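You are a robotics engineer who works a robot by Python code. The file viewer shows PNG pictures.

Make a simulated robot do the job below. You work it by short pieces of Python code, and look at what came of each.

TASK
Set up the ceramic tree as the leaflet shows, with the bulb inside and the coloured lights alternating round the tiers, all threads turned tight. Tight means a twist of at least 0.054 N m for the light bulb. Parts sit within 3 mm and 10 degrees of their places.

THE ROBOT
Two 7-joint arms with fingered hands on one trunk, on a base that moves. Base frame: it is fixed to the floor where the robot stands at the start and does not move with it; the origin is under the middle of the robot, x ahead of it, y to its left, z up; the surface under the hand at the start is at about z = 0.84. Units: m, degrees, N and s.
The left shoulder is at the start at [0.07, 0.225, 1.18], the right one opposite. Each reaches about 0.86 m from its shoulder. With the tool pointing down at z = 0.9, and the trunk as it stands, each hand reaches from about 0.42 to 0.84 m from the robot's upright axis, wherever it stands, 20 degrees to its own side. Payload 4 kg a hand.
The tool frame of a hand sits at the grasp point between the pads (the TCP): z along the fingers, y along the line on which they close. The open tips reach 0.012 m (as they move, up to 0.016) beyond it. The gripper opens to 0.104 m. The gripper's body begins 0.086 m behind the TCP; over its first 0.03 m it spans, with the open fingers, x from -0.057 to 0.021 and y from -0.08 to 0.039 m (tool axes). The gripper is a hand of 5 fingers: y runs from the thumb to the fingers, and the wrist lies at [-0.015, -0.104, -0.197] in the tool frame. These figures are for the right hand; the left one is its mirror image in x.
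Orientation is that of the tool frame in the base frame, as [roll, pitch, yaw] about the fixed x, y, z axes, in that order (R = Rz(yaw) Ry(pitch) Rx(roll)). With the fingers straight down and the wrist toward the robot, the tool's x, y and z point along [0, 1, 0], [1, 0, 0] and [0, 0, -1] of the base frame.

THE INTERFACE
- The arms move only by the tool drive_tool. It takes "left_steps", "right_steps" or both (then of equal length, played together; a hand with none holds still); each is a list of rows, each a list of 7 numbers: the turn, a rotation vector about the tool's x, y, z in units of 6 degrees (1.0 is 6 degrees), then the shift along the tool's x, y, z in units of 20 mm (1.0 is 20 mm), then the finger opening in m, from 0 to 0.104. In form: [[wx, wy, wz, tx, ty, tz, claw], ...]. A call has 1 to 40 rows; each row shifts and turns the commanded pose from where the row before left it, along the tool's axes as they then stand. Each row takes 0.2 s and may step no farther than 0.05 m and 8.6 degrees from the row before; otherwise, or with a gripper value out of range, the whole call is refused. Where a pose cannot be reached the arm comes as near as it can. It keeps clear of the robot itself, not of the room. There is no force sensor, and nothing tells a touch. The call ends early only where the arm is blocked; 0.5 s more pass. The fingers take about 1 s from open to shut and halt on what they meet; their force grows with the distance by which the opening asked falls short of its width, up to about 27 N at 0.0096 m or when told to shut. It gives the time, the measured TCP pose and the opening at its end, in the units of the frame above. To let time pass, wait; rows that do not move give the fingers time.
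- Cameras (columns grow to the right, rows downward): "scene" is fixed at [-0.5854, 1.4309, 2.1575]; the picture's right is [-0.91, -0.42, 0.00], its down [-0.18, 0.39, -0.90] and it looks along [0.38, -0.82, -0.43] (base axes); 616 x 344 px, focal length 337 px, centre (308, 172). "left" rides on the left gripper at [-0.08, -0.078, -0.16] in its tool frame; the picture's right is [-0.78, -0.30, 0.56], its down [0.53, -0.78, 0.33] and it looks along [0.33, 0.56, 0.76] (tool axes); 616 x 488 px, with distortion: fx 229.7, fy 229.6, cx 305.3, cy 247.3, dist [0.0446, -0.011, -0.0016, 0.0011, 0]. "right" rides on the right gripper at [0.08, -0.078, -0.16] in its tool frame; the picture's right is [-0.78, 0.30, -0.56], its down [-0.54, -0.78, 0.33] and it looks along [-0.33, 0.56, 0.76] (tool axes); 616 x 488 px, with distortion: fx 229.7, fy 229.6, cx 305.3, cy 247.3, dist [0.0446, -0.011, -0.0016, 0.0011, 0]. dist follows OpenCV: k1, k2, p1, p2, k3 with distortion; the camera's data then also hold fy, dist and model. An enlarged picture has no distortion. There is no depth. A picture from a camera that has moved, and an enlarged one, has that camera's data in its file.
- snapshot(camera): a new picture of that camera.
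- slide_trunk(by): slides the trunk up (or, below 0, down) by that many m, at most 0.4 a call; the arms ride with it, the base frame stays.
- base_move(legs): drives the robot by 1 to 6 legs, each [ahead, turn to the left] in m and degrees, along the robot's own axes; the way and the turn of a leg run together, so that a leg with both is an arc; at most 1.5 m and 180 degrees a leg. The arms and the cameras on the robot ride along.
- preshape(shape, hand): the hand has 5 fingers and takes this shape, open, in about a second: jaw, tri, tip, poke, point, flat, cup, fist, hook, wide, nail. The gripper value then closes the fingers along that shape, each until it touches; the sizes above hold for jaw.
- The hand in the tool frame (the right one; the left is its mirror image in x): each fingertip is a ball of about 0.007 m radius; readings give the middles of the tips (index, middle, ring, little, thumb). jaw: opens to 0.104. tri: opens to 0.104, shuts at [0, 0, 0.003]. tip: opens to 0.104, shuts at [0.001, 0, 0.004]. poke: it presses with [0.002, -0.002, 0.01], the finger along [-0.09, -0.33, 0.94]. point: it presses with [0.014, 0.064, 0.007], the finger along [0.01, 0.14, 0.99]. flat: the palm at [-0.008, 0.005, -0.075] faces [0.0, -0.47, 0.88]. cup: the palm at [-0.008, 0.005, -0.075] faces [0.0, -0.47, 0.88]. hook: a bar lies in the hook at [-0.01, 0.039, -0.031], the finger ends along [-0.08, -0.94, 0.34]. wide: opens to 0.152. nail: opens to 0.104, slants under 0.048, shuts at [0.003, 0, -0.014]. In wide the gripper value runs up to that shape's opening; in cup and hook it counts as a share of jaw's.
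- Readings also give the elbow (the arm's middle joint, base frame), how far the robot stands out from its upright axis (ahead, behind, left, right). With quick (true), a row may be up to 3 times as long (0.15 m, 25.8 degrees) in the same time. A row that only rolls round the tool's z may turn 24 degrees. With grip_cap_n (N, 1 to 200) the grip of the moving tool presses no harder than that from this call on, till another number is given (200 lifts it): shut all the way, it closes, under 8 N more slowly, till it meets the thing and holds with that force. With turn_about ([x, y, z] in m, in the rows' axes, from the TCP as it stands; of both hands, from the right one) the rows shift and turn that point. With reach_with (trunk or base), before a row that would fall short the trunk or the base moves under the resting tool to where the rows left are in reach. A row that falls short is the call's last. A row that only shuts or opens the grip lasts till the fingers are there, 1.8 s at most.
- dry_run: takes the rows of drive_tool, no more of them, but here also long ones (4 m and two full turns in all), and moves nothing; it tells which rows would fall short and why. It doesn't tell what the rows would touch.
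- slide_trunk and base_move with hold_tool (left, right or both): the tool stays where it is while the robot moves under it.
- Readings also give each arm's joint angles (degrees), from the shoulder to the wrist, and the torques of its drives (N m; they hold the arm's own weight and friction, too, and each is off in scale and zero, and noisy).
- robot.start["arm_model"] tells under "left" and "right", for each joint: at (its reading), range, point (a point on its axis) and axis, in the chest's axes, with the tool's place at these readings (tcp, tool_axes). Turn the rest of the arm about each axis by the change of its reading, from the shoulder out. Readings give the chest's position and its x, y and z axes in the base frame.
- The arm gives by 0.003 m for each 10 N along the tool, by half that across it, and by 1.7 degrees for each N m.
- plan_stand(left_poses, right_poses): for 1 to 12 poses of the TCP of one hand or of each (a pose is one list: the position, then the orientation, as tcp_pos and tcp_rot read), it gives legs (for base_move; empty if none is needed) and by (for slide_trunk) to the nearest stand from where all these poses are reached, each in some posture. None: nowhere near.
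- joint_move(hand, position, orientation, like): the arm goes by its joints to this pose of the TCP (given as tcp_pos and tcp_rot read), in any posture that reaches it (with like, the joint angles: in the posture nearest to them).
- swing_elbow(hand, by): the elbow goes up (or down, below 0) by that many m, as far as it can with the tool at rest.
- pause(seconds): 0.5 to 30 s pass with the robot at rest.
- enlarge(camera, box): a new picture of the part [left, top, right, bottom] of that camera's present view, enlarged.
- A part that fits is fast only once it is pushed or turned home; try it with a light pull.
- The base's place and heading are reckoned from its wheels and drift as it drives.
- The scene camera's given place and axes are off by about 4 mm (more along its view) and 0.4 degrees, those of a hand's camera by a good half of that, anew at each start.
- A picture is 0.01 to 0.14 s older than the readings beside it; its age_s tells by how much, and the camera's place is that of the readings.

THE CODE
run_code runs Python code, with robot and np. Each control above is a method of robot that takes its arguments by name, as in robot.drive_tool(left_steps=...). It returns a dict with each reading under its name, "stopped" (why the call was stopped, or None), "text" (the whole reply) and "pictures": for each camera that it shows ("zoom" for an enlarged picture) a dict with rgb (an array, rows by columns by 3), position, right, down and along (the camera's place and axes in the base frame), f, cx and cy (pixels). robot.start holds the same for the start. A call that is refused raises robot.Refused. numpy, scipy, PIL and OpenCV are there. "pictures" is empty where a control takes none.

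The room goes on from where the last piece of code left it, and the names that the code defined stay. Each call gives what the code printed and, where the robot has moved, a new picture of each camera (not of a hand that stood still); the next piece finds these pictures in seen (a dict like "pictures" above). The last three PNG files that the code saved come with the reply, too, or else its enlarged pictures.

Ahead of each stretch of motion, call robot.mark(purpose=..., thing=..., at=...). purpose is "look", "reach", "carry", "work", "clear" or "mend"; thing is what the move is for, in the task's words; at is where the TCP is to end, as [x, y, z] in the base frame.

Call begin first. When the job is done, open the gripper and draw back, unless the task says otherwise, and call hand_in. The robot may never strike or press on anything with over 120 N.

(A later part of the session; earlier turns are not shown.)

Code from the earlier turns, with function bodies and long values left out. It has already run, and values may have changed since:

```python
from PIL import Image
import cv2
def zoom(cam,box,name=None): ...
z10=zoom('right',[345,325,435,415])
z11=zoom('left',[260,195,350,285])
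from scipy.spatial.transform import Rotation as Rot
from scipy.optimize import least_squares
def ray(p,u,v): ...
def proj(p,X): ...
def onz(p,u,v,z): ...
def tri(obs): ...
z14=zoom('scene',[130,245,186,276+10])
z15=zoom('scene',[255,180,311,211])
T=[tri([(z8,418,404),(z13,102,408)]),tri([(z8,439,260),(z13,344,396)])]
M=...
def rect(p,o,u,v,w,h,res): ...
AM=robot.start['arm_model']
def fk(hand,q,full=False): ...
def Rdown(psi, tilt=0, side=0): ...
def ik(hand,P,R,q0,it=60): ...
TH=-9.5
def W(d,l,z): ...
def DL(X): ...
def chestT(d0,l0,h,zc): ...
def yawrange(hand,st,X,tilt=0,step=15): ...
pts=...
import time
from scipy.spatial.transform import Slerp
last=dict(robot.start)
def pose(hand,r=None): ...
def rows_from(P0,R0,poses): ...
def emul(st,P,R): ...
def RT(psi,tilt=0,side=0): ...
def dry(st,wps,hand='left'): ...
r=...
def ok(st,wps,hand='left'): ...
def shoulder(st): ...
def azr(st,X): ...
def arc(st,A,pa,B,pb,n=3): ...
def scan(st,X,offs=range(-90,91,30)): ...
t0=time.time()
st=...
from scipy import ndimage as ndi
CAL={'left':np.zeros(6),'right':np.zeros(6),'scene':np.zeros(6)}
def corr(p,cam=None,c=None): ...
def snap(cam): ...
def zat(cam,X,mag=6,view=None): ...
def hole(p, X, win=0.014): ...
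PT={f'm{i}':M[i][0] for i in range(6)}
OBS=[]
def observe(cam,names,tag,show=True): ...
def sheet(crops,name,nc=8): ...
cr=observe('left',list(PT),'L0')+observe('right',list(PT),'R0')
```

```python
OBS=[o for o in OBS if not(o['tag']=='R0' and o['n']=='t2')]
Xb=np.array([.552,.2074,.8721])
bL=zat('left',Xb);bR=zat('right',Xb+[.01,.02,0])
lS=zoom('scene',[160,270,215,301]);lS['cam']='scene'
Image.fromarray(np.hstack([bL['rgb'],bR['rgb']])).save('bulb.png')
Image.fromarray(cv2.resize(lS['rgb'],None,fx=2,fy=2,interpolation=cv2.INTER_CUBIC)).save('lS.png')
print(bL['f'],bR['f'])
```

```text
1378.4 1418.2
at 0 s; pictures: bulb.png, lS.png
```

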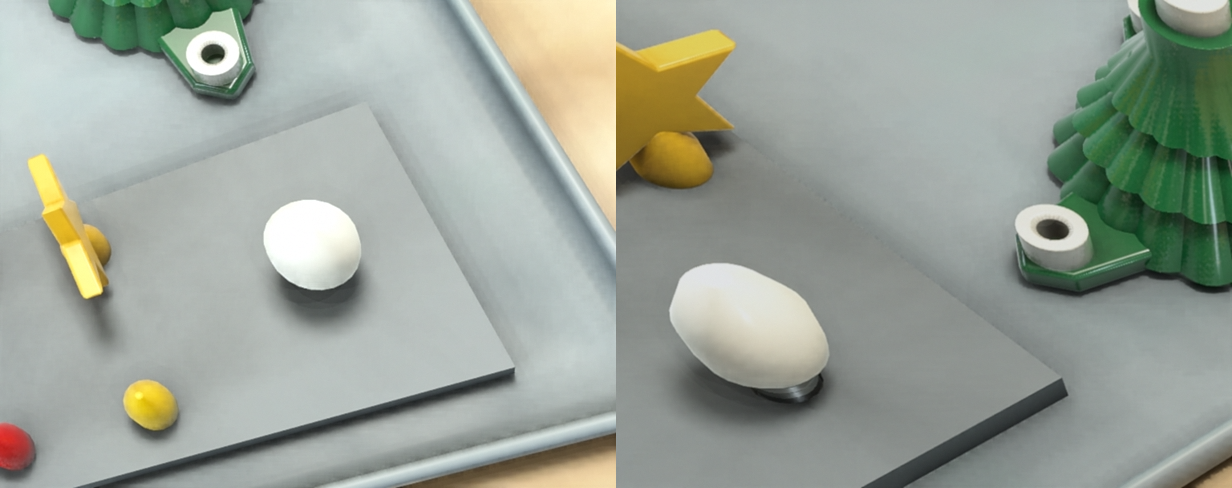

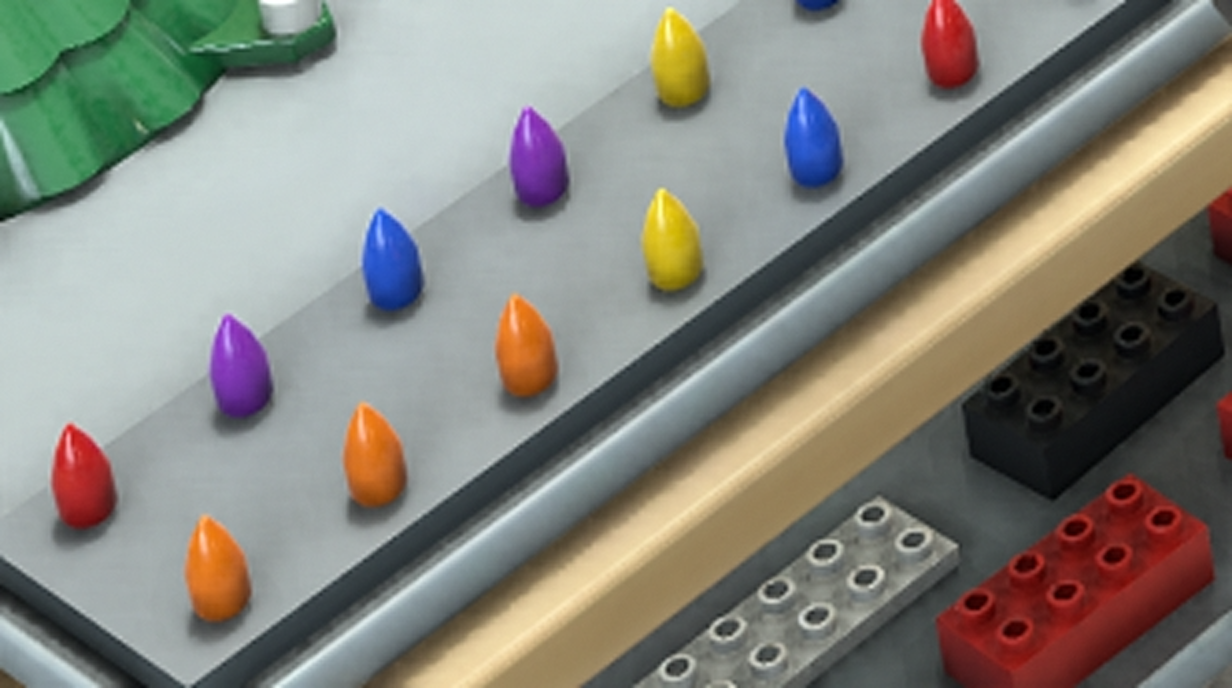

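```python
print('holder corner',tri([(bL,369,103),(bR,446,380)]))
def mask_col(p,kind):
    im=p['rgb'].astype(float);hsv=cv2.cvtColor(p['rgb'],cv2.COLOR_RGB2HSV).astype(float);h,s,v=hsv[...,0]*2,hsv[...,1]/255,hsv[...,2]/255
    if kind=='w': return (v>0.62)&(s<0.25)
    lo,hi=dict(r=(-18,12),o=(12,36),y=(36,65),b=(200,250),p=(255,310))[kind]
    h=np.where(h>330,h-360,h)
    return (h>=lo)&(h<hi)&(s>0.42)&(v>0.12)
def blob(m,uv):
    lab,n=ndi.label(ndi.binary_fill_holes(ndi.binary_opening(m,iterations=1)))
    if n==0: return None
    ys,xs=np.nonzero(lab);i=np.argmin((xs-uv[0])**2+(ys-uv[1])**2)
    return lab==lab[ys[i],xs[i]]
def contour(m):
    mm=cv2.GaussianBlur(cv2.resize(m.astype(np.float32),None,fx=3,fy=3,interpolation=cv2.INTER_LINEAR),(0,0),2)>0.5
    c=max(cv2.findContours(mm.astype(np.uint8),cv2.RETR_EXTERNAL,cv2.CHAIN_APPROX_NONE)[0],key=len)[:,0,:]
    return (c+.5)/3-.5
def rays(p,uv):
    d=p['along']+np.outer((uv[:,0]-p['cx'])/p['f'],p['right'])+np.outer((uv[:,1]-p['cy'])/p['f'],p['down'])
    return p['position'],d/np.linalg.norm(d,axis=1)[:,None]
def carve(p,m,xy,zs):
    # largest radius about the vertical at xy, per height, that stays in the silhouette
    out=[];a=np.linspace(0,2*np.pi,48)
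    for z in zs:
        best=0
        for r in np.arange(0.0002,0.03,0.0002):
            uv=proj(p,np.c_[xy[0]+r*np.cos(a),xy[1]+r*np.sin(a),np.full(48,z)])
            if ndi.map_coordinates(m.astype(float),uv.T[::-1],order=1).min()>0.3: best=r
            else: break
        out.append(best)
    return np.array(out)
mL=blob(bL['rgb'].min(2)>165,(312,245));mR=blob(bR['rgb'].astype(int)[...,0]>130,(130,325))
cl=ndi.center_of_mass(mL)[::-1];cR=ndi.center_of_mass(mR)[::-1]
Xb,e=tri([(bL,*cl),(bR,*cR)]);print(Xb,e,cl,cR,mL.sum(),mR.sum())
zs=np.arange(.845,.90,.003)
print(np.c_[zs,carve(bL,mL,Xb,zs),carve(bR,mR,Xb,zs)])
Image.fromarray((np.hstack([mL,mR])*255).astype(np.uint8)).save('m.png')
```

```text
holder corner (array([0.5865, 0.17  , 0.8466]), [0.0002, 0.0002])
[0.5705 0.2087 0.8666] [0.015, 0.015] (np.float64(290.0392388902529), np.float64(245.2840707095507)) (np.float64(266.84876654176867), np.float64(252.5708951506357)) 203650 230855
[[0.845  0.0234 0.0256]
 [0.848  0.0224 0.0252]
 [0.851  0.0216 0.0218]
 [0.854  0.0206 0.0206]
 [0.857  0.0196 0.0184]
 [0.86   0.0188 0.016 ]
 [0.863  0.0178 0.0154]
 [0.866  0.0168 0.0126]
 [0.869  0.0158 0.0116]
 [0.872  0.0148 0.0088]
 [0.875  0.0138 0.0072]
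 [0.878  0.0128 0.0064]
 [0.881  0.0118 0.005 ]
 [0.884  0.0108 0.0048]
 [0.887  0.01   0.004 ]
 [0.89   0.009  0.0018]
 [0.893  0.008  0.    ]
 [0.896  0.007  0.    ]
 [0.899  0.0062 0.    ]]
at 0 s; pictures: m.png
```

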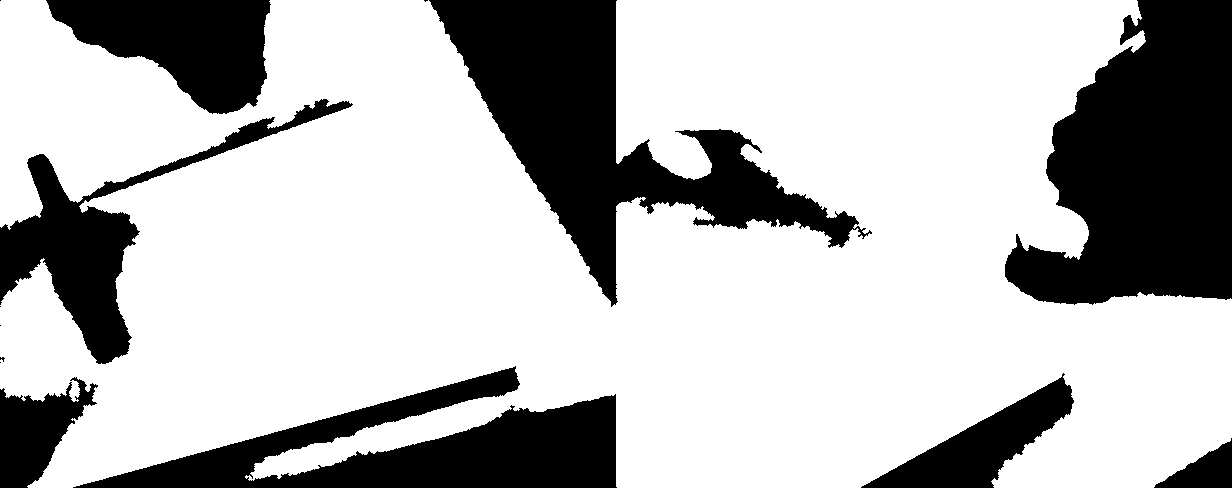

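```python
def radial(p,c,r0,r1,sign=-1,n=72,ch=None):
    g=cv2.GaussianBlur((p['rgb'].astype(np.float32).mean(2) if ch is None else ch.astype(np.float32)),(0,0),0.8)
    out=[];rs=np.arange(r0,r1,.25)
    for a in np.linspace(0,2*np.pi,n,endpoint=False):
        x=c[0]+rs*np.cos(a);y=c[1]+rs*np.sin(a)
        v=np.gradient(ndi.map_coordinates(g,[y,x],order=3,mode='nearest'))*sign
        i=np.argmax(v);out.append((x[i],y[i]))
    return np.array(out)
def polymask(p,c):
    m=np.zeros(p['rgb'].shape[:2],np.uint8);cv2.fillPoly(m,[np.round(c*16).astype(np.int32)],1,shift=4);return m>0
cL=radial(bL,(312,245),35,60);cR_=radial(bR,(132,326),45,92)
mL=polymask(bL,cL);mR=polymask(bR,cR_)
cl=ndi.center_of_mass(mL)[::-1];cR=ndi.center_of_mass(mR)[::-1]
Xb,e=tri([(bL,*cl),(bR,*cR)]);print(Xb,e,cl,cR)
print(np.c_[zs,carve(bL,mL,Xb,zs),carve(bR,mR,Xb,zs)])
im=np.hstack([bL['rgb'],bR['rgb']]).copy()
for x,y in np.vstack([cL,cR_+[616,0]]): cv2.circle(im,(int(round(x)),int(round(y))),1,(255,0,0))
Image.fromarray(im).save('m.png')
```

```text
[0.5518 0.2073 0.872 ] [0.0002, 0.0002] (np.float64(312.50348357742075), np.float64(244.27058154414902)) (np.float64(132.0368924195503), np.float64(327.0723037565639))
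[[0.845  0.007  0.0012]
 [0.848  0.0076 0.0028]
 [0.851  0.0084 0.0046]
 [0.854  0.009  0.0062]
 [0.857  0.0098 0.0078]
 [0.86   0.0104 0.0094]
 [0.863  0.0108 0.0102]
 [0.866  0.0112 0.0106]
 [0.869  0.0112 0.0108]
 [0.872  0.0112 0.0108]
 [0.875  0.0112 0.0108]
 [0.878  0.011  0.0104]
 [0.881  0.0102 0.0094]
 [0.884  0.0096 0.0082]
 [0.887  0.0086 0.0072]
 [0.89   0.0078 0.0058]
 [0.893  0.007  0.004 ]
 [0.896  0.0062 0.002 ]
 [0.899  0.0054 0.0002]]
at 0 s; pictures: m.png
```

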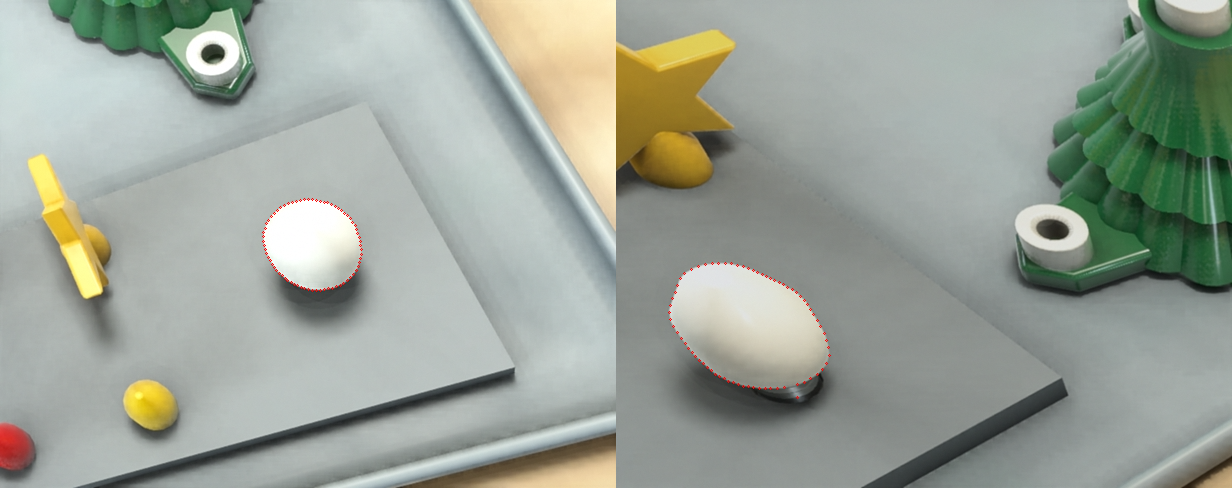

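```python
def upd(r):
    global last
    last=dict(last);last.update({k:v for k,v in r.items() if k!='pictures'});return r
robot.mark(purpose='reach',thing='light bulb',at=[0.552,0.207,0.873])
r=upd(robot.preshape(shape='tri',hand='left'));print(r['text'])
hS=zoom('scene',[183,190,243,224])
hL=snap('left')
```

```text
time: 0.9
left_tcp_pos: [0.5244, 0.3141, 1.1515]
left_tcp_rot: [-180.0, 0.0, 89.9]
left_opening: 0.1021
left_shape: tri
left_fingertips: [[-0.0077, 0.0582, 0.0035], [0.0088, 0.0591, 0.0028], [0.0246, -0.0067, -0.0507], [0.0357, -0.0093, -0.0557], [0.0002, -0.06, 0.002]]
left_joint angles: [66.1, 48.3, -21.7, 109.7, 58.8, -113.2, 31.7]
left_joint torques: [11.53, 3.66, 5.53, -0.46, -0.47, 0.65, 0.15]
left_elbow: [0.2849, 0.4671, 1.1067]
right_tcp_pos: [0.4952, -0.1166, 1.1626]
right_tcp_rot: [-179.9, 0.0, 90.0]
right_opening: 0.1036
right_shape: jaw
right_fingertips: [[0.0056, 0.0578, 0.0033], [-0.0106, 0.06, 0.0037], [-0.0277, 0.0588, 0.0], [-0.0429, 0.0576, -0.0186], [0.0008, -0.0592, 0.0018]]
right_joint angles: [94.8, 35.4, -60.5, 114.6, -110.5, 108.5, -110.9]
right_joint torques: [17.79, -1.81, 4.32, -0.76, -0.67, -0.24, -0.15]
right_elbow: [0.346, -0.3995, 1.2143]
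trunk travel left (down, up): [-0.675, 0.265]
robot x, y, heading: [0.0014, 0.0005, -0.1]
stands out: [0.6, 0.27, 0.547, 0.477]
chest position: [0.0012, 0.0001, 1.1797]
chest axes: [[1.0, 0.0, -0.0001], [0.0, 1.0, -0.0001], [0.0001, 0.0001, 1.0]]
at 1 s; pictures: scene, 197_zoom.png
```

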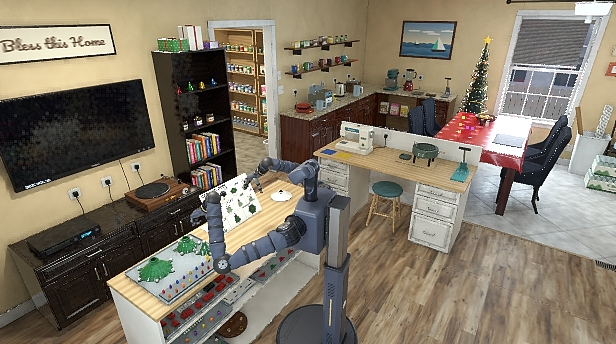

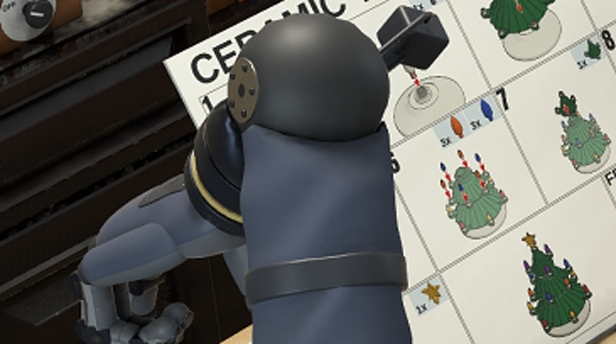

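```python
from scipy.interpolate import PchipInterpolator
CMD={h:[*pose(h),last[h+'_opening']] for h in('left','right')}
def plan(hand,wps,vmax=0.042,wmax=7.5,n=None,ease=True,start=None):
    # wps: list of (P,R,claw); smooth curve through them, cut in rows
    P0,R0,c0=start or CMD[hand]
    Ps=np.array([P0]+[w[0] for w in wps]);Rs=Rot.from_matrix(np.array([R0]+[w[1] for w in wps]));cs=np.array([c0]+[w[2] for w in wps])
    seg=np.maximum(np.maximum(np.linalg.norm(np.diff(Ps,axis=0),axis=1)/vmax,np.degrees((Rs[:-1].inv()*Rs[1:]).magnitude())/wmax),1e-3)
    s=np.r_[0,np.cumsum(seg)]
    fp=PchipInterpolator(s,Ps);fr=Slerp(s,Rs)
    ss=np.linspace(0,s[-1],600);pp=fp(ss);rr=fr(np.clip(ss,0,s[-1]))
    cost=np.r_[0,np.cumsum(np.maximum(np.maximum(np.linalg.norm(np.diff(pp,axis=0),axis=1)/vmax,np.degrees((rr[:-1].inv()*rr[1:]).magnitude())/wmax),1e-9))]
    L=cost[-1]
    for N in ([n] if n else range(1,200)):
        w=np.minimum(1,np.minimum(np.arange(1,N+1),np.arange(N,0,-1))/2.5) if ease else np.ones(N)
        if w.sum()>=L-1e-6: break
    sk=np.clip(np.interp(np.cumsum(w)/w.sum()*L,cost,ss),0,s[-1])
    return [(fp(x),fr(x).as_matrix(),float(np.clip(np.interp(x,s,cs),0,0.104))) for x in sk]
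def play(seqs,verbose=True,**kw):
    N=len(next(iter(seqs.values())));r=None
    for i in range(0,N,40):
        a={h+'_steps':rows_from(CMD[h][0],CMD[h][1],s[i:i+40]) for h,s in seqs.items()}
        r=upd(robot.drive_tool(**a,**kw))
        for h,s in seqs.items(): CMD[h]=list(s[i:i+40][-1])
        if r['stopped']:
            print('STOPPED',r['stopped']);print(r['text']);break
    for h in seqs:
        P,R=pose(h)
        if verbose: print(h,'t',r['time'],'P',P,'err mm',np.round((P-CMD[h][0])*1e3,1),'deg',np.round(np.degrees(Rot.from_matrix(R@CMD[h][1].T).as_rotvec()),1),'open',r[h+'_opening'],'q',r[h+'_joint angles'])
    if 'short' in r['text']: print(r['text'])
    return r
def check(hand,seq):
    k=max(1,int(np.ceil(len(seq)/40)));s=seq[k-1::k] if len(seq)%k==0 else seq[k-1::k]+[seq[-1]]
    r=robot.dry_run(**{hand+'_steps':rows_from(CMD[hand][0],CMD[hand][1],s[-40:])})
    return r['text'].split('\n')[0]
def go(hand,wps,kw={},**k):
    return play({hand:plan(hand,wps,**k)},**kw)
Z=np.array([0,0,1.])
seq=plan('left',[(np.array([.552,.2073,.975]),Rdown(30),0.046)])
print(len(seq),check('left',seq))
r=play({'left':seq});print(r['text']);print(r['pictures'].keys())
```

```text
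7 every row is in reach
left t 2.8 P [0.5521 0.2074 0.977 ] err mm [0.1 0.1 2. ] deg [-0.1  0.   0.2] open 0.0467 q [61.7, 39.2, -55.7, 112.5, 35.4, -109.5, 79.8]
time: 2.8
left_tcp_pos: [0.5521, 0.2074, 0.977]
left_tcp_rot: [-179.9, 0.1, 120.2]
left_opening: 0.0467
left_shape: tri
left_fingertips: [[-0.0079, 0.0284, 0.0037], [0.0094, 0.0306, 0.0038], [0.0252, -0.007, -0.0546], [0.0357, -0.0074, -0.0625], [-0.0001, -0.0315, 0.0032]]
left_joint angles: [61.7, 39.2, -55.7, 112.5, 35.4, -109.5, 79.8]
left_joint torques: [12.11, 2.73, 6.68, 0.26, -0.9, 0.11, 0.15]
left_elbow: [0.3129, 0.4203, 1.0647]
right_tcp_pos: [0.4956, -0.1166, 1.1625]
right_tcp_rot: [-179.9, 0.0, 90.0]
right_opening: 0.1036
right_shape: jaw
right_fingertips: [[0.0056, 0.0578, 0.0033], [-0.0106, 0.06, 0.0037], [-0.0277, 0.0588, 0.0], [-0.0429, 0.0576, -0.0186], [0.0008, -0.0592, 0.0018]]
right_joint angles: [94.7, 35.4, -60.5, 114.7, -110.6, 108.4, -110.9]
right_joint torques: [16.63, -1.98, 4.95, -0.93, -0.68, -0.39, -0.17]
right_elbow: [0.346, -0.3995, 1.2143]
left joints allow a turn about the tool's z of: [240.0, -110.0]
trunk travel left (down, up): [-0.675, 0.265]
robot x, y, heading: [0.0014, 0.0005, -0.1]
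stands out: [0.609, 0.27, 0.497, 0.477]
chest position: [0.0004, 0.0001, 1.1807]
chest axes: [[1.0, 0.0001, -0.0003], [-0.0001, 1.0, 0.0], [0.0003, 0.0, 1.0]]
dict_keys([])
at 3 s; pictures: scene, left
```

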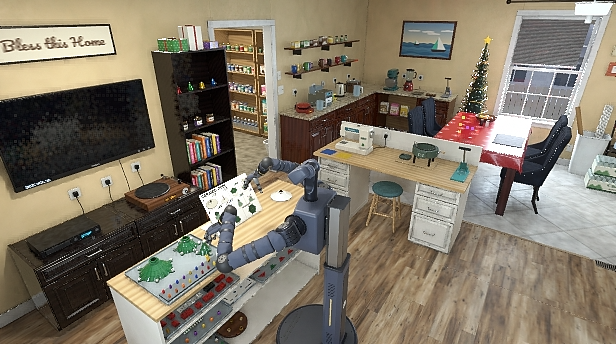

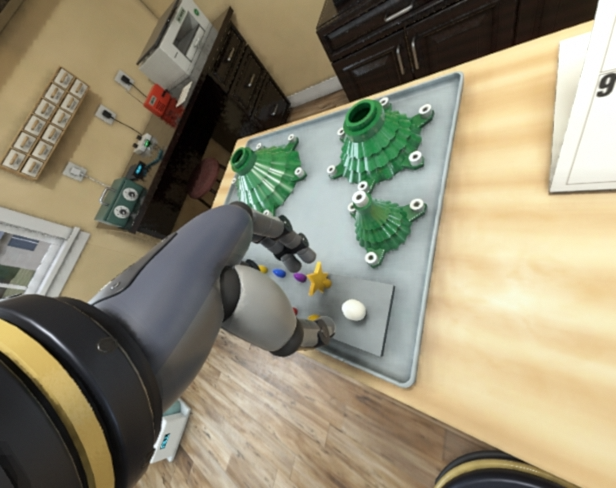

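```python
cr=observe('left',list(PT),'L1')
sheet(cr,'obs.png')
bL1=zat('left',Xb)
u_,v_=proj(bL1,Xb);cL1=radial(bL1,(u_,v_),45,100)
im=bL1['rgb'].copy()
for x,y in cL1: cv2.circle(im,(int(round(x)),int(round(y))),1,(255,0,0))
Image.fromarray(im).save('m.png')
def bundle(obs,cams=('left','right'),verbose=True,tagpose=0.00025):
    names=sorted({o['n'] for o in obs});names=[n for n in names if len({o['tag'] for o in obs if o['n']==n})>1]
    obs=[o for o in obs if o['n'] in names];tags=sorted({o['tag'] for o in obs})
    nc=6*len(cams);nt=6*len(tags)
    def res(x):
        c={k:x[6*i:6*i+6] for i,k in enumerate(cams)};tp={t:x[nc+6*i:nc+6*i+6] for i,t in enumerate(tags)};P=x[nc+nt:].reshape(-1,3);out=[]
        for o in obs:
            q=corr(o['p'],c=c.get(o['p']['cam'],CAL[o['p']['cam']])+tp[o['tag']])
            out+=list((proj(q,P[names.index(o['n'])])-o['uv'])/o.get('s',0.7))
        for k in cams: out+=list(c[k]/(np.array([.0017]*3+[.003]*3) if k!='scene' else np.array([.004,.004,.008,.005,.005,.005])))
        for t in tags: out+=list(tp[t]/np.array([tagpose]*3+[.0007]*3))
        return np.array(out)
    x0=np.r_[np.concatenate([CAL[k] for k in cams]),np.zeros(nt),np.concatenate([PT[n] for n in names])]
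    s=least_squares(res,x0,loss='soft_l1',f_scale=2,x_scale=1e-3)
    C=np.linalg.inv(s.jac.T@s.jac);sd=np.sqrt(np.diag(C))
    for i,k in enumerate(cams):
        CAL[k]=s.x[6*i:6*i+6]
        if verbose: print(k,'mm',np.round(CAL[k][:3]*1e3,2),'+-',np.round(sd[6*i:6*i+3]*1e3,2),'deg',np.round(np.degrees(CAL[k][3:]),3),'+-',np.round(np.degrees(sd[6*i+3:6*i+6]),3))
    for n,P in zip(names,s.x[nc+nt:].reshape(-1,3)): PT[n]=P
    e=s.fun[:2*len(obs)].reshape(-1,2)
    if verbose:
        print('rms',np.sqrt((e**2).mean()),'bad',[(o['n'],o['tag'],np.round(k,1)) for o,k in zip(obs,e) if np.linalg.norm(k)>3])
        print({t:np.round(s.x[nc+6*i:nc+6*i+6]*[1e3,1e3,1e3,57,57,57],2) for i,t in enumerate(tags)})
    return s
s=bundle(OBS)
print(PT)
```

```text
left mm [ 3.67 -0.45  0.73] +- [1.33 1.1  1.26] deg [ 0.119  0.146 -0.038] +- [0.114 0.111 0.118]
right mm [ 0.88 -0.32 -1.83] +- [1.33 1.31 1.49] deg [-0.067 -0.013 -0.049] +- [0.115 0.113 0.124]
rms 0.2196515514726175 bad []
{'L0': array([ 0.07,  0.08,  0.02, -0.03,  0.02, -0.  ]), 'L1': array([-0.01, -0.09, -0.  ,  0.04, -0.01,  0.  ]), 'R0': array([ 0.02, -0.01, -0.03, -0.  , -0.  , -0.  ])}
{'m0': array([0.7244, 0.2102, 0.8631]), 'm1': array([0.75  , 0.1418, 0.8635]), 'm2': array([0.8221, 0.1299, 0.8636]), 'm3': array([0.8681, 0.1864, 0.8636]), 'm4': array([0.8493, 0.2605, 0.8577]), 'm5': array([0.7708, 0.2667, 0.863 ]), 't0': array([0.6155, 0.1927, 0.8631]), 't1': array([0.6804, 0.1403, 0.8634]), 't2': array([0.6999, 0.2276, 0.854 ]), 'ta': array([0.6631, 0.1856, 0.929 ]), 'b0': array([0.8806, 0.371 , 0.8628]), 'b1': array([0.789 , 0.3365, 0.8626]), 'b2': array([0.7186, 0.4063, 0.855 ]), 'b3': array([0.7358, 0.5071, 0.855 ])}
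at 3 s; pictures: obs.png, m.png
```

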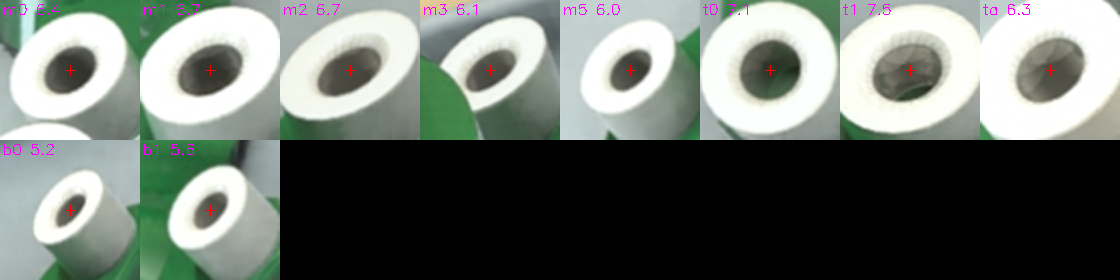

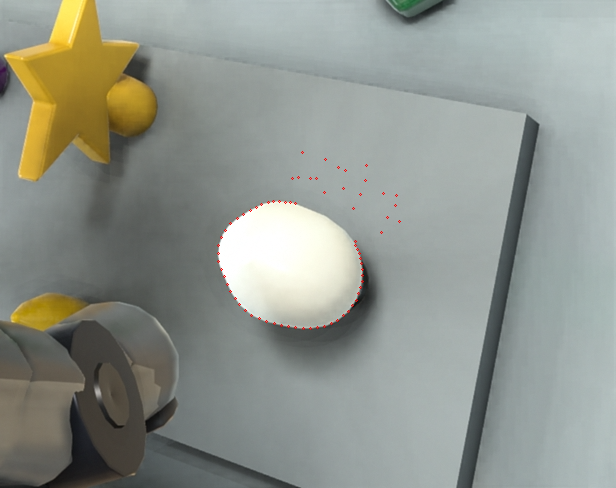

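```python
for p,c in ((bL,'left'),(bR,'right'),(bL1,'left')): p['cam']=c
cL1=radial(bL1,(290,265),45,90);c1=ndi.center_of_mass(polymask(bL1,cL1))[::-1]
Xb,e=tri([(corr(bL),*cl),(corr(bR),*cR),(corr(bL1),*c1)]);print(Xb,e)
print('holder',tri([(corr(bL),369,103),(corr(bR),446,380),(corr(bL1),526,113)]))
def circ(im,q,X,r,col,k=1):
    o=q['position'];d=X-o;d/=np.linalg.norm(d);a=np.cross(d,[0.3,0.5,0.8]);a/=np.linalg.norm(a);b=np.cross(d,a)
    t=np.linspace(0,2*np.pi,40)[:,None];uv=(proj(q,X+r*(a*np.cos(t)+b*np.sin(t)))+.5)*k-.5
    cv2.polylines(im,[np.round(uv*16).astype(np.int32)],True,col,1,cv2.LINE_AA,4)
def tips(hand):
    P,R=pose(hand);return P+np.array(last[hand+'_fingertips'])@R.T
tp=tips('left');ims=[]
for X in (tp[:2].mean(0),tp[4]):
    p=zat('left',X);im=p['rgb'].copy()
    for t in tp[[0,1,4]]:
        circ(im,corr(p),t,.007,(0,255,0));circ(im,p,t,.007,(255,0,0))
    ims.append(im)
Image.fromarray(np.hstack(ims)).save('tips.png')
```

```text
[0.5488 0.2036 0.8801] [0.0002, 0.0002, 0.0004]
holder (array([0.5832, 0.1671, 0.8549]), [0.0002, 0.0002, 0.0004])
at 3 s; pictures: tips.png
```

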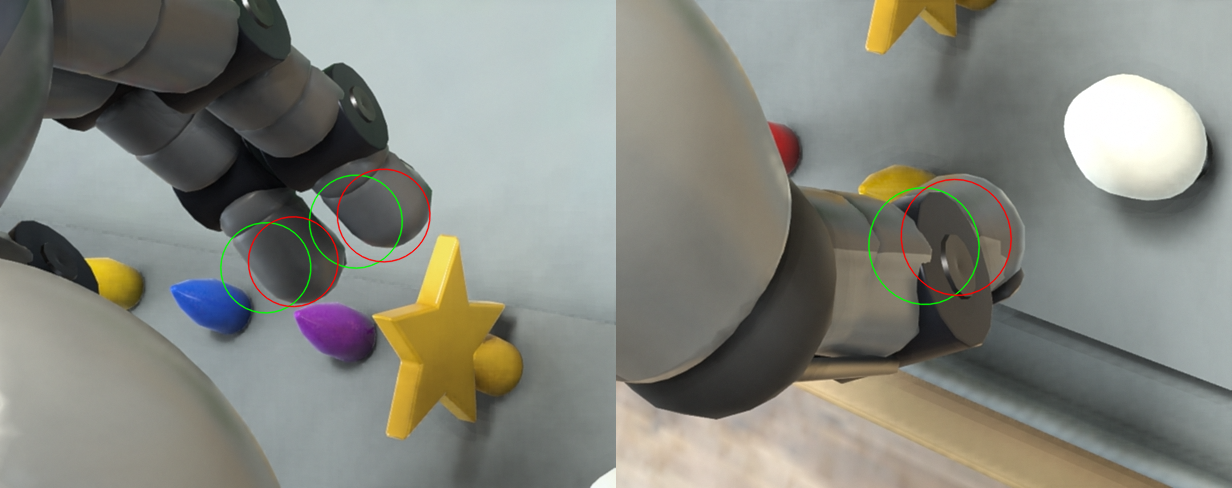

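```python
pI=zat('left',tp[:2].mean(0));pT=zat('left',tp[4])
FIX=[dict(X=tp[0],p={k:v for k,v in pI.items() if k!='rgb'},uv=np.array([383,203.]),s=8),
     dict(X=tp[1],p={k:v for k,v in pI.items() if k!='rgb'},uv=np.array([297,259.]),s=8),
     dict(X=tp[4],p={k:v for k,v in pT.items() if k!='rgb'},uv=np.array([351,233.]),s=8)]
def bundle(obs,cams=('left','right'),verbose=True,tagpose=0.00025,tagrot=.0007,fix=(),extra=None,sig=0.4):
    names=sorted({o['n'] for o in obs});names=[n for n in names if len({o['tag'] for o in obs if o['n']==n})>1]
    obs=[o for o in obs if o['n'] in names];tags=sorted({o['tag'] for o in obs})
    nc=6*len(cams);nt=6*len(tags);ni=[names.index(o['n']) for o in obs]
    pos=np.array([o['p']['position'] for o in obs]);Rn=np.array([np.array([corr(o['p'],c=np.zeros(6))[k] for k in('right','down','along')]).T for o in obs])
    ff=np.array([o['p']['f'] for o in obs]);cc=np.array([[o['p']['cx'],o['p']['cy']] for o in obs]);uv=np.array([o['uv'] for o in obs]);sg=np.array([o.get('s',sig) for o in obs])
    ti=[tags.index(o['tag']) for o in obs]
    def res(x):
        c={k:x[6*i:6*i+6] for i,k in enumerate(cams)};tp_=x[nc:nc+nt].reshape(-1,6);P=x[nc+nt:].reshape(-1,3)
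        D=np.array([c.get(o['p']['cam'],CAL[o['p']['cam']]) for o in obs])+tp_[ti]
        Xc=Rot.from_rotvec(-D[:,3:]).apply(np.einsum('nij,ni->nj',Rn,P[ni]-pos)-D[:,:3])
        out=list(((Xc[:,:2]/Xc[:,2:]*ff[:,None]+cc-uv)/sg[:,None]).ravel())
        for o in fix: out+=list((proj(corr(o['p'],c=c[o['p']['cam']]),o['X'])-o['uv'])/o['s'])
        for k in cams: out+=list(c[k]/(np.array([.0017]*3+[.003]*3) if k!='scene' else np.array([.004,.004,.008,.005,.005,.005])))
        out+=list((tp_/np.array([tagpose]*3+[tagrot]*3)).ravel())
        if extra: out+=extra(dict(zip(names,P)))
        return np.array(out)
    x0=np.r_[np.concatenate([CAL[k] for k in cams]),np.zeros(nt),np.concatenate([PT[n] for n in names])]
    s=least_squares(res,x0,loss='soft_l1',f_scale=3,x_scale=1e-3)
    C=np.linalg.inv(s.jac.T@s.jac);sd=np.sqrt(np.diag(C))
    for i,k in enumerate(cams):
        CAL[k]=s.x[6*i:6*i+6]
        if verbose: print(k,'mm',np.round(CAL[k][:3]*1e3,2),'+-',np.round(sd[6*i:6*i+3]*1e3,2),'deg',np.round(np.degrees(CAL[k][3:]),3),'+-',np.round(np.degrees(sd[6*i+3:6*i+6]),3))
    for n,P in zip(names,s.x[nc+nt:].reshape(-1,3)): PT[n]=P
    e=s.fun[:2*len(obs)].reshape(-1,2)
    if verbose:
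        print('cost',round(2*s.cost,1),'rms',np.sqrt((e**2).mean()).round(2),'bad',[(o['n'],o['tag'],np.round(k,1)) for o,k in zip(obs,e) if np.linalg.norm(k)>3],'fix',s.fun[2*len(obs):2*len(obs)+2*len(fix)].round(1))
        for i,t in enumerate(tags): print('  ',t,np.round(s.x[nc+6*i:nc+6*i+6]*[1e3,1e3,1e3,57,57,57],2))
    return s
def flat(P):
    out=[]
    for g in (['m0','m1','m2','m3','m4','m5'],['b0','b1','b2','b3','b4','b5'],['t0','t1','t2']):
        z=[P[n][2] for n in g if n in P];out+=list((np.array(z)-np.mean(z))/0.0002) if z else []
    return out
for tpz,fx in ((.00025,FIX),(.001,FIX),(.001,())):
    s=bundle(OBS,tagpose=tpz,fix=fx,extra=flat)
    print(PT['m0'],PT['ta'],tri([(corr(bL),*cl),(corr(bR),*cR),(corr(bL1),*c1)]))
```

```text
left mm [ 0.27  0.34 -0.2 ] +- [0.69 0.65 1.11] deg [0.102 0.145 0.078] +- [0.097 0.085 0.1  ]
right mm [ 0.57 -1.74 -5.36] +- [1.16 0.95 1.24] deg [-0.173 -0.083 -0.015] +- [0.099 0.095 0.11 ]
cost 36.5 rms 0.29 bad [] fix [-0.6  1.5 -1.1  0.3 -2.1  0.3]
   L0 [ 0.26  0.2  -0.13 -0.04  0.08 -0.  ]
   L1 [-0.05 -0.31  0.13  0.06 -0.04  0.  ]
   R0 [ 0.01 -0.04 -0.08 -0.01 -0.   -0.  ]
[0.7231 0.2126 0.8654] [0.6619 0.1881 0.9312] (array([0.5477, 0.2065, 0.8818]), [0.0009, 0.0002, 0.001])
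left mm [-0.2   1.06  0.86] +- [0.67 0.69 1.3 ] deg [ 0.121  0.038 -0.053] +- [0.101 0.091 0.107]
right mm [-0.17 -1.5  -3.58] +- [1.36 1.26 1.46] deg [-0.047 -0.096 -0.06 ] +- [0.103 0.095 0.112]
cost 22.1 rms 0.28 bad [] fix [ 0.1  1.  -0.5 -0.2 -1.3  0.1]
   L0 [ 1.2   0.72 -0.28 -0.03  0.03 -0.01]
   L1 [ 0.37 -1.14  0.55  0.05 -0.02  0.01]
   R0 [-0.06 -0.51 -1.08 -0.   -0.01 -0.  ]
[0.7239 0.2142 0.8645] [0.6625 0.1894 0.9303] (array([0.5483, 0.2077, 0.8802]), [0.0015, 0.0007, 0.0017])
left mm [ 2.54 -0.06  1.09] +- [1.4  1.28 1.35] deg [ 0.147  0.07  -0.064] +- [0.105 0.093 0.108]
right mm [ 0.55 -0.9  -2.08] +- [1.4  1.41 1.47] deg [-0.058 -0.052 -0.063] +- [0.104 0.096 0.116]
cost 13.9 rms 0.27 bad [] fix []
   L0 [ 0.7   0.47  0.21 -0.03  0.02 -0.02]
   L1 [ 0.1  -0.49  0.16  0.04 -0.01  0.01]
   R0 [ 0.19 -0.31 -0.68 -0.   -0.   -0.  ]
[0.7245 0.2117 0.8637] [0.6632 0.187  0.9295] (array([0.549, 0.205, 0.88 ]), [0.0008, 0.0002, 0.0008])
at 3 s; pictures: 220_zoom.png, 222_zoom.png
```

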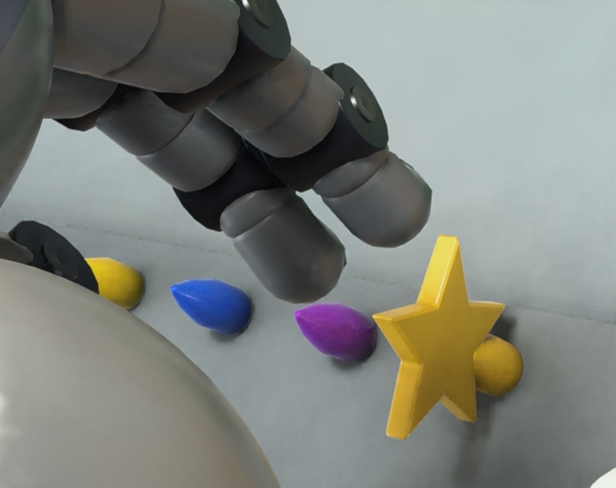

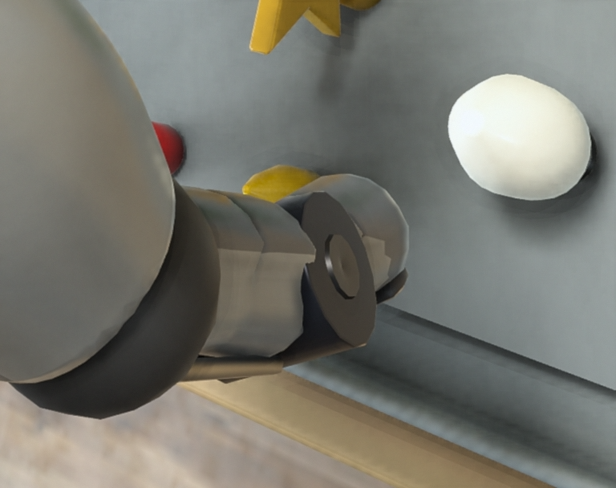

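```python
s=bundle(OBS,tagpose=.0006,fix=FIX,extra=flat,verbose=False)
r=go('left',[(np.array([.5478,.2062,.918]),Rdown(30),0.046)],vmax=0.03)
cr=observe('left',list(PT),'L2')
sheet(cr,'obs.png')
bL2=zat('left',np.array([.548,.2065,.881]))
im=bL2['rgb'].copy();circ(im,corr(bL2),np.array([.548,.2065,.881]),.011,(255,0,0))
Image.fromarray(im).save('m.png')
s=bundle(OBS,tagpose=.0006,fix=FIX,extra=flat)
```

```text
left t 4.0 P [0.5468 0.2052 0.9187] err mm [-1.  -1.   0.7] deg [-0.1  0.   0.1] open 0.0461 q [56.1, 40.2, -59.6, 112.5, 30.6, -103.6, 82.8]
left mm [-0.03  0.8   0.4 ] +- [0.66 0.65 1.17] deg [ 0.088  0.07  -0.019] +- [0.091 0.076 0.098]
right mm [-0.23 -2.   -4.54] +- [1.22 1.03 1.29] deg [-0.087 -0.117 -0.037] +- [0.095 0.086 0.106]
cost 32.6 rms 0.28 bad [] fix [-0.2  1.1 -0.7 -0.1 -1.6  0. ]
   L0 [ 0.68  0.55 -0.2  -0.03  0.04  0.  ]
   L1 [-0.27 -0.85  0.48  0.07 -0.04  0.02]
   L2 [ 0.39  0.04 -0.22 -0.02  0.02 -0.03]
   R0 [-0.03 -0.23 -0.43 -0.   -0.01 -0.  ]
at 4 s; pictures: scene, left, obs.png, m.png
```

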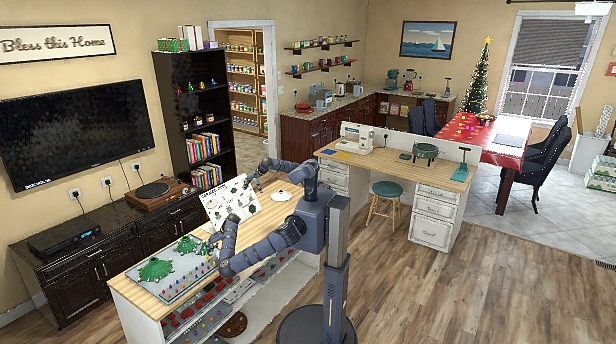

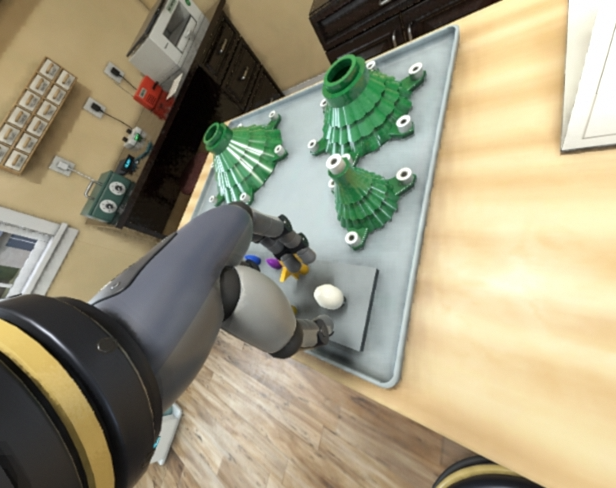

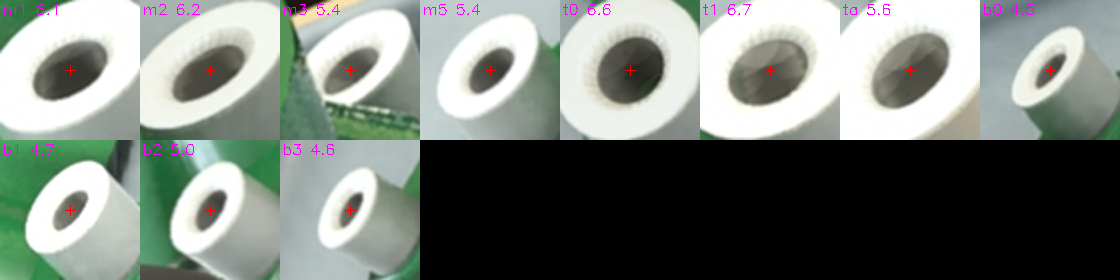

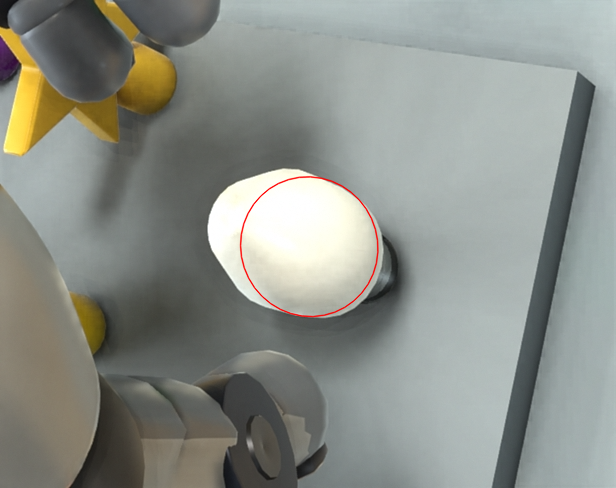

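```python
cL2=radial(bL2,(296,243),55,100);c2=ndi.center_of_mass(polymask(bL2,cL2))[::-1]
Xb,e=tri([(corr(bL),*cl),(corr(bR),*cR),(corr(bL1),*c1),(corr(bL2),*c2)]);print(Xb,e,c2)
Xb2=onz(corr(bL2),*c2,Xb[2]);print(Xb2)
print('holder',tri([(corr(bL),369,103),(corr(bR),446,380),(corr(bL1),526,113),(corr(bL2),578,70)]))
P,R=pose('left');print(R.T@(Xb2-P))
```

```text
[0.5478 0.2074 0.8823] [0.0012, 0.0003, 0.0015, 0.0006] (np.float64(296.2546138241552), np.float64(242.96724555934887))
[0.548  0.208  0.8823]
holder (array([0.5824, 0.1711, 0.8567]), [0.0006, 0.0006, 0.001, 0.0009])
[0.0019 0.0025 0.0364]
at 4 s; pictures: none, as the robot has not moved
```

```python
Pg=np.array([.5476,.2077,.884])
r=go('left',[(Pg,Rdown(30),0.034)],vmax=0.02)
r=play({'left':[(Pg,Rdown(30),0.0)]},grip_cap_n=10)
print(last['left_fingertips'])
p=zat('left',Xb);Image.fromarray(p['rgb']).save('g.png')
```

```text
left t 5.3 P [0.5472 0.2071 0.8844] err mm [-0.4 -0.6  0.4] deg [-0.1  0.   0.1] open 0.033 q [52.4, 40.6, -61.1, 110.9, 27.2, -99.4, 83.7]
left t 6.6 P [0.5471 0.2072 0.8847] err mm [-0.5 -0.5  0.7] deg [-0.1  0.   0.1] open 0.0141 q [52.4, 40.6, -61.1, 110.9, 27.2, -99.4, 83.7]
[[-0.0089, 0.0143, 0.0039], [0.0088, 0.0146, 0.004], [0.0251, -0.0073, -0.0558], [0.0357, -0.0074, -0.0625], [-0.0006, -0.0167, 0.0025]]
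at 7 s; pictures: scene, left, g.png
```

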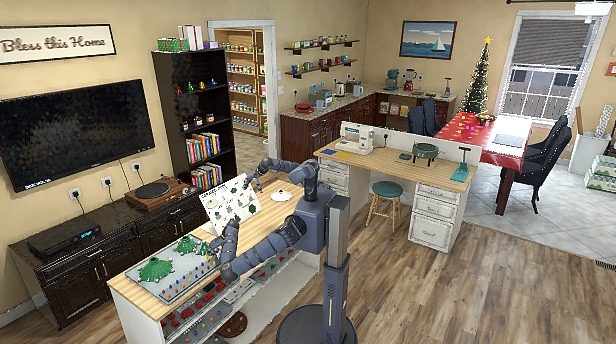

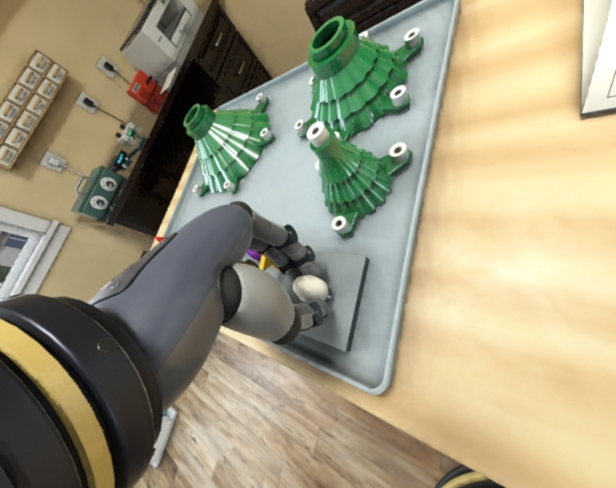

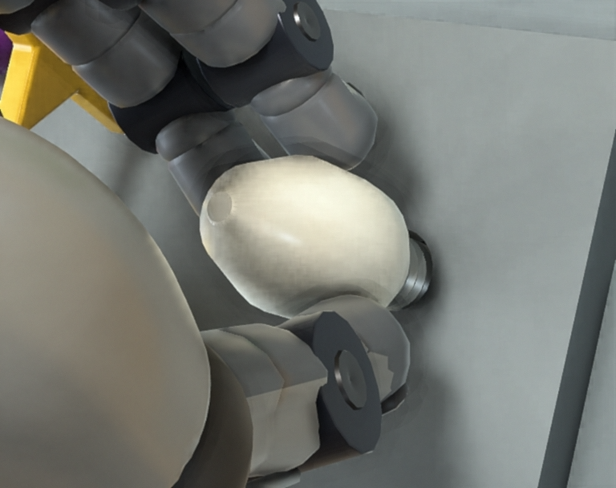

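```python
g0=p
robot.mark(purpose='carry',thing='light bulb',at=[0.566,-0.572,0.95])
seq=[(Pg+Z*h,Rdown(30),0.0) for h in (.004,.010,.018,.03,.05,.08,.11,.128,.135)]
r=play({'left':seq});print(last['left_fingertips'])
P,R=pose('left')
p1=zat('left',P-Z*0.012);p2=zat('right',P-Z*0.012)
Image.fromarray(np.hstack([p1['rgb'],p2['rgb']])).save('g.png')
```

```text
left t 8.9 P [0.5461 0.2087 1.0202] err mm [-1.5  1.   1.2] deg [-0.1  0.   0.1] open 0.014 q [73.1, 42.0, -62.5, 113.5, 45.4, -109.9, 84.0]
[[-0.0075, 0.0139, 0.0043], [0.0089, 0.0137, 0.0041], [0.0249, -0.0044, -0.0665], [0.0374, -0.0062, -0.0712], [0.0, -0.0153, 0.0027]]
Traceback (most recent call last):
  File "code27", line 8, in <module>
    Image.fromarray(np.hstack([p1['rgb'],p2['rgb']])).save('g.png')
                                         ~~^^^^^^^
TypeError: 'NoneType' object is not subscriptable
at 9 s; pictures: scene, left, 245_zoom.png
```

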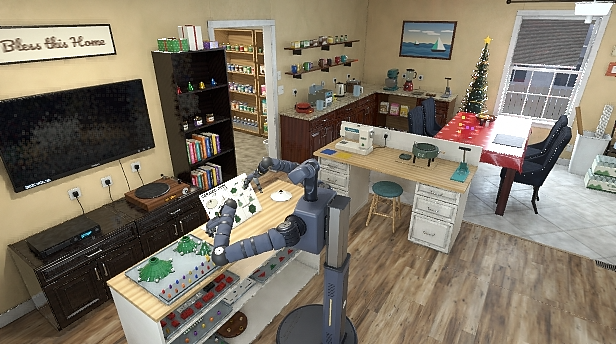

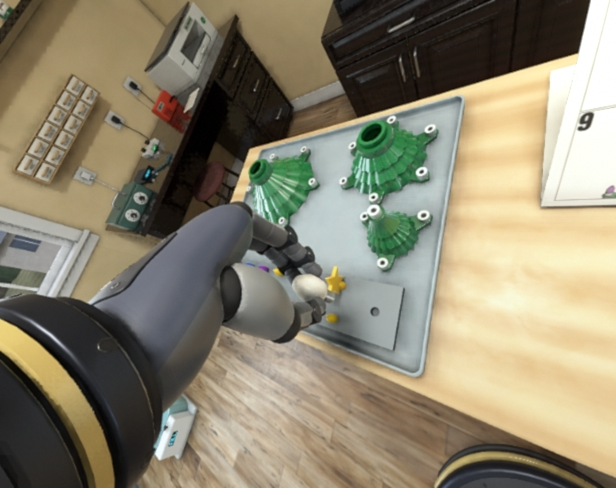

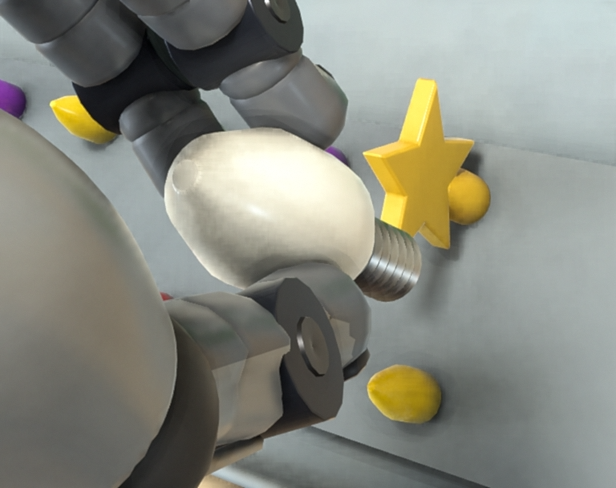

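```python
cr=observe('left',list(PT),'L3')
s=bundle(OBS,tagpose=.0006,fix=FIX,extra=flat,verbose=False)
bc=np.mean([PT['b0'],PT['b3']],0);print(bc,[PT[f'b{i}'] for i in range(4)])
PT['b4']=2*bc-PT['b1'];PT['b5']=2*bc-PT['b2']
z14['cam']='scene'
sc=[('b1',414,117),('b2',431,206),('b3',300,292),('b4',151,285),('b5',146,191),('m4',443,30),('m5',507,67)]
def f(c):
    q=corr(z14,c=c);return np.r_[np.concatenate([(proj(q,PT[n])-[u,v])/1.0 for n,u,v in sc]),c/np.array([.003,.003,.006,.005,.005,.005])]
s_=least_squares(f,np.zeros(6),x_scale=1e-3);CAL['scene']=s_.x;print(s_.x,s_.fun.round(1))
z15['cam']='scene';z10['cam']='right'
print(tri([(corr(z15),286,116),(corr(z10),391,248)]))
sheet(cr,'obs.png')
```

```text
[0.8035 0.4367 0.8653] [array([0.8793, 0.3746, 0.8653]), array([0.7877, 0.3401, 0.8653]), array([0.712 , 0.4022, 0.8653]), array([0.7278, 0.4989, 0.8653])]
[ 0.0004 -0.0006  0.0009  0.0013  0.0072  0.0015] [ 0.7  1.1 -0.2 -0.9 -0.8  0.4  0.  -0.4  0.2  0.1 -0.2  0.2  0.4 -0.6  0.1 -0.2  0.1  0.3  1.4  0.3]
(array([ 0.5829, -0.6192,  0.8956]), [0.0003, 0.0003])
at 9 s; pictures: obs.png
```

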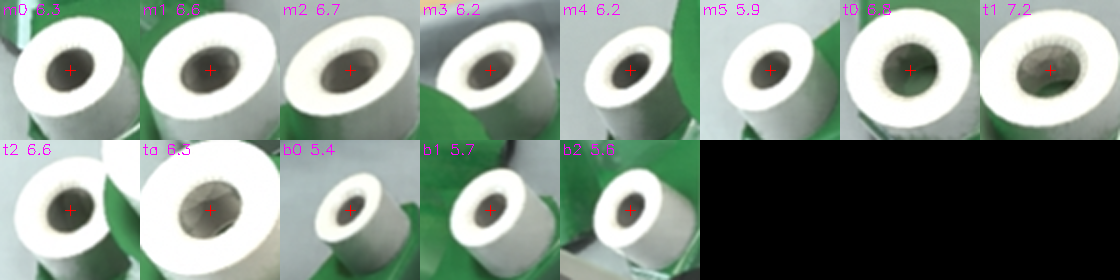

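```python
def fitc(Ps):
    Ps=np.array(Ps)[:,:2];s=least_squares(lambda x:np.linalg.norm(Ps-x[:2],axis=1)-x[2],[*Ps.mean(0),.05]);return s.x,np.abs(s.fun).max()
print(fitc([onz(corr(z15),u,v,.84) for u,v in [(176,207),(200,228),(240,240),(290,243),(340,237),(380,221),(404,198)]]))
print(fitc([onz(corr(z10),u,v,.84) for u,v in [(215,92),(190,140),(178,220),(187,300),(215,370),(260,420),(310,439)]]))
tc=(0.677,-0.514)
pts=dict(l_near=W(.479,.351,.875),l_far=W(.529,.648,.875),big=W(*DL(bc)[:2],.925),tree=W(*tc,.93),sfar=W(tc[0]+.05,tc[1]-.087,.89),star=W(*tc,1.1))
print(DL(bc))
def dry(st,wps,hand='left'):
    P0,R0=CMD[hand][:2]
    ps=[(*emul(st,P,R),0.0) for P,R in wps]
    return robot.dry_run(**{hand+'_steps':rows_from(P0,R0,ps)})
for st in [(0.125,-0.14,-42,1.14),(0.125,-0.15,-38,1.12)]:
    print(st)
    for k,X in pts.items(): print('  ',k.ljust(7),scan(st,X))
```

```text
(array([ 0.5823, -0.6206,  0.0865]), np.float64(0.0009763618779176919))
(array([ 0.582 , -0.6173,  0.0856]), np.float64(0.0006584470832139561))
[0.7204 0.5634 0.8653]
(0.125, -0.14, -42, 1.14)
   l_near     68 0.40 ......#
   l_far      73 0.70 ..####.
   big        56 0.70 ..####.
   tree      -55 0.61 #######
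   sfar      -55 0.71 ..###..
   star      -55 0.61 .######
(0.125, -0.15, -38, 1.12)
   l_near     66 0.40 ......#
   l_far      72 0.70 ..####.
   big        55 0.70 ..###..
   tree      -54 0.61 #######
   sfar      -55 0.71 ..###..
   star      -54 0.61 .#####.
at 9 s; pictures: scene
```

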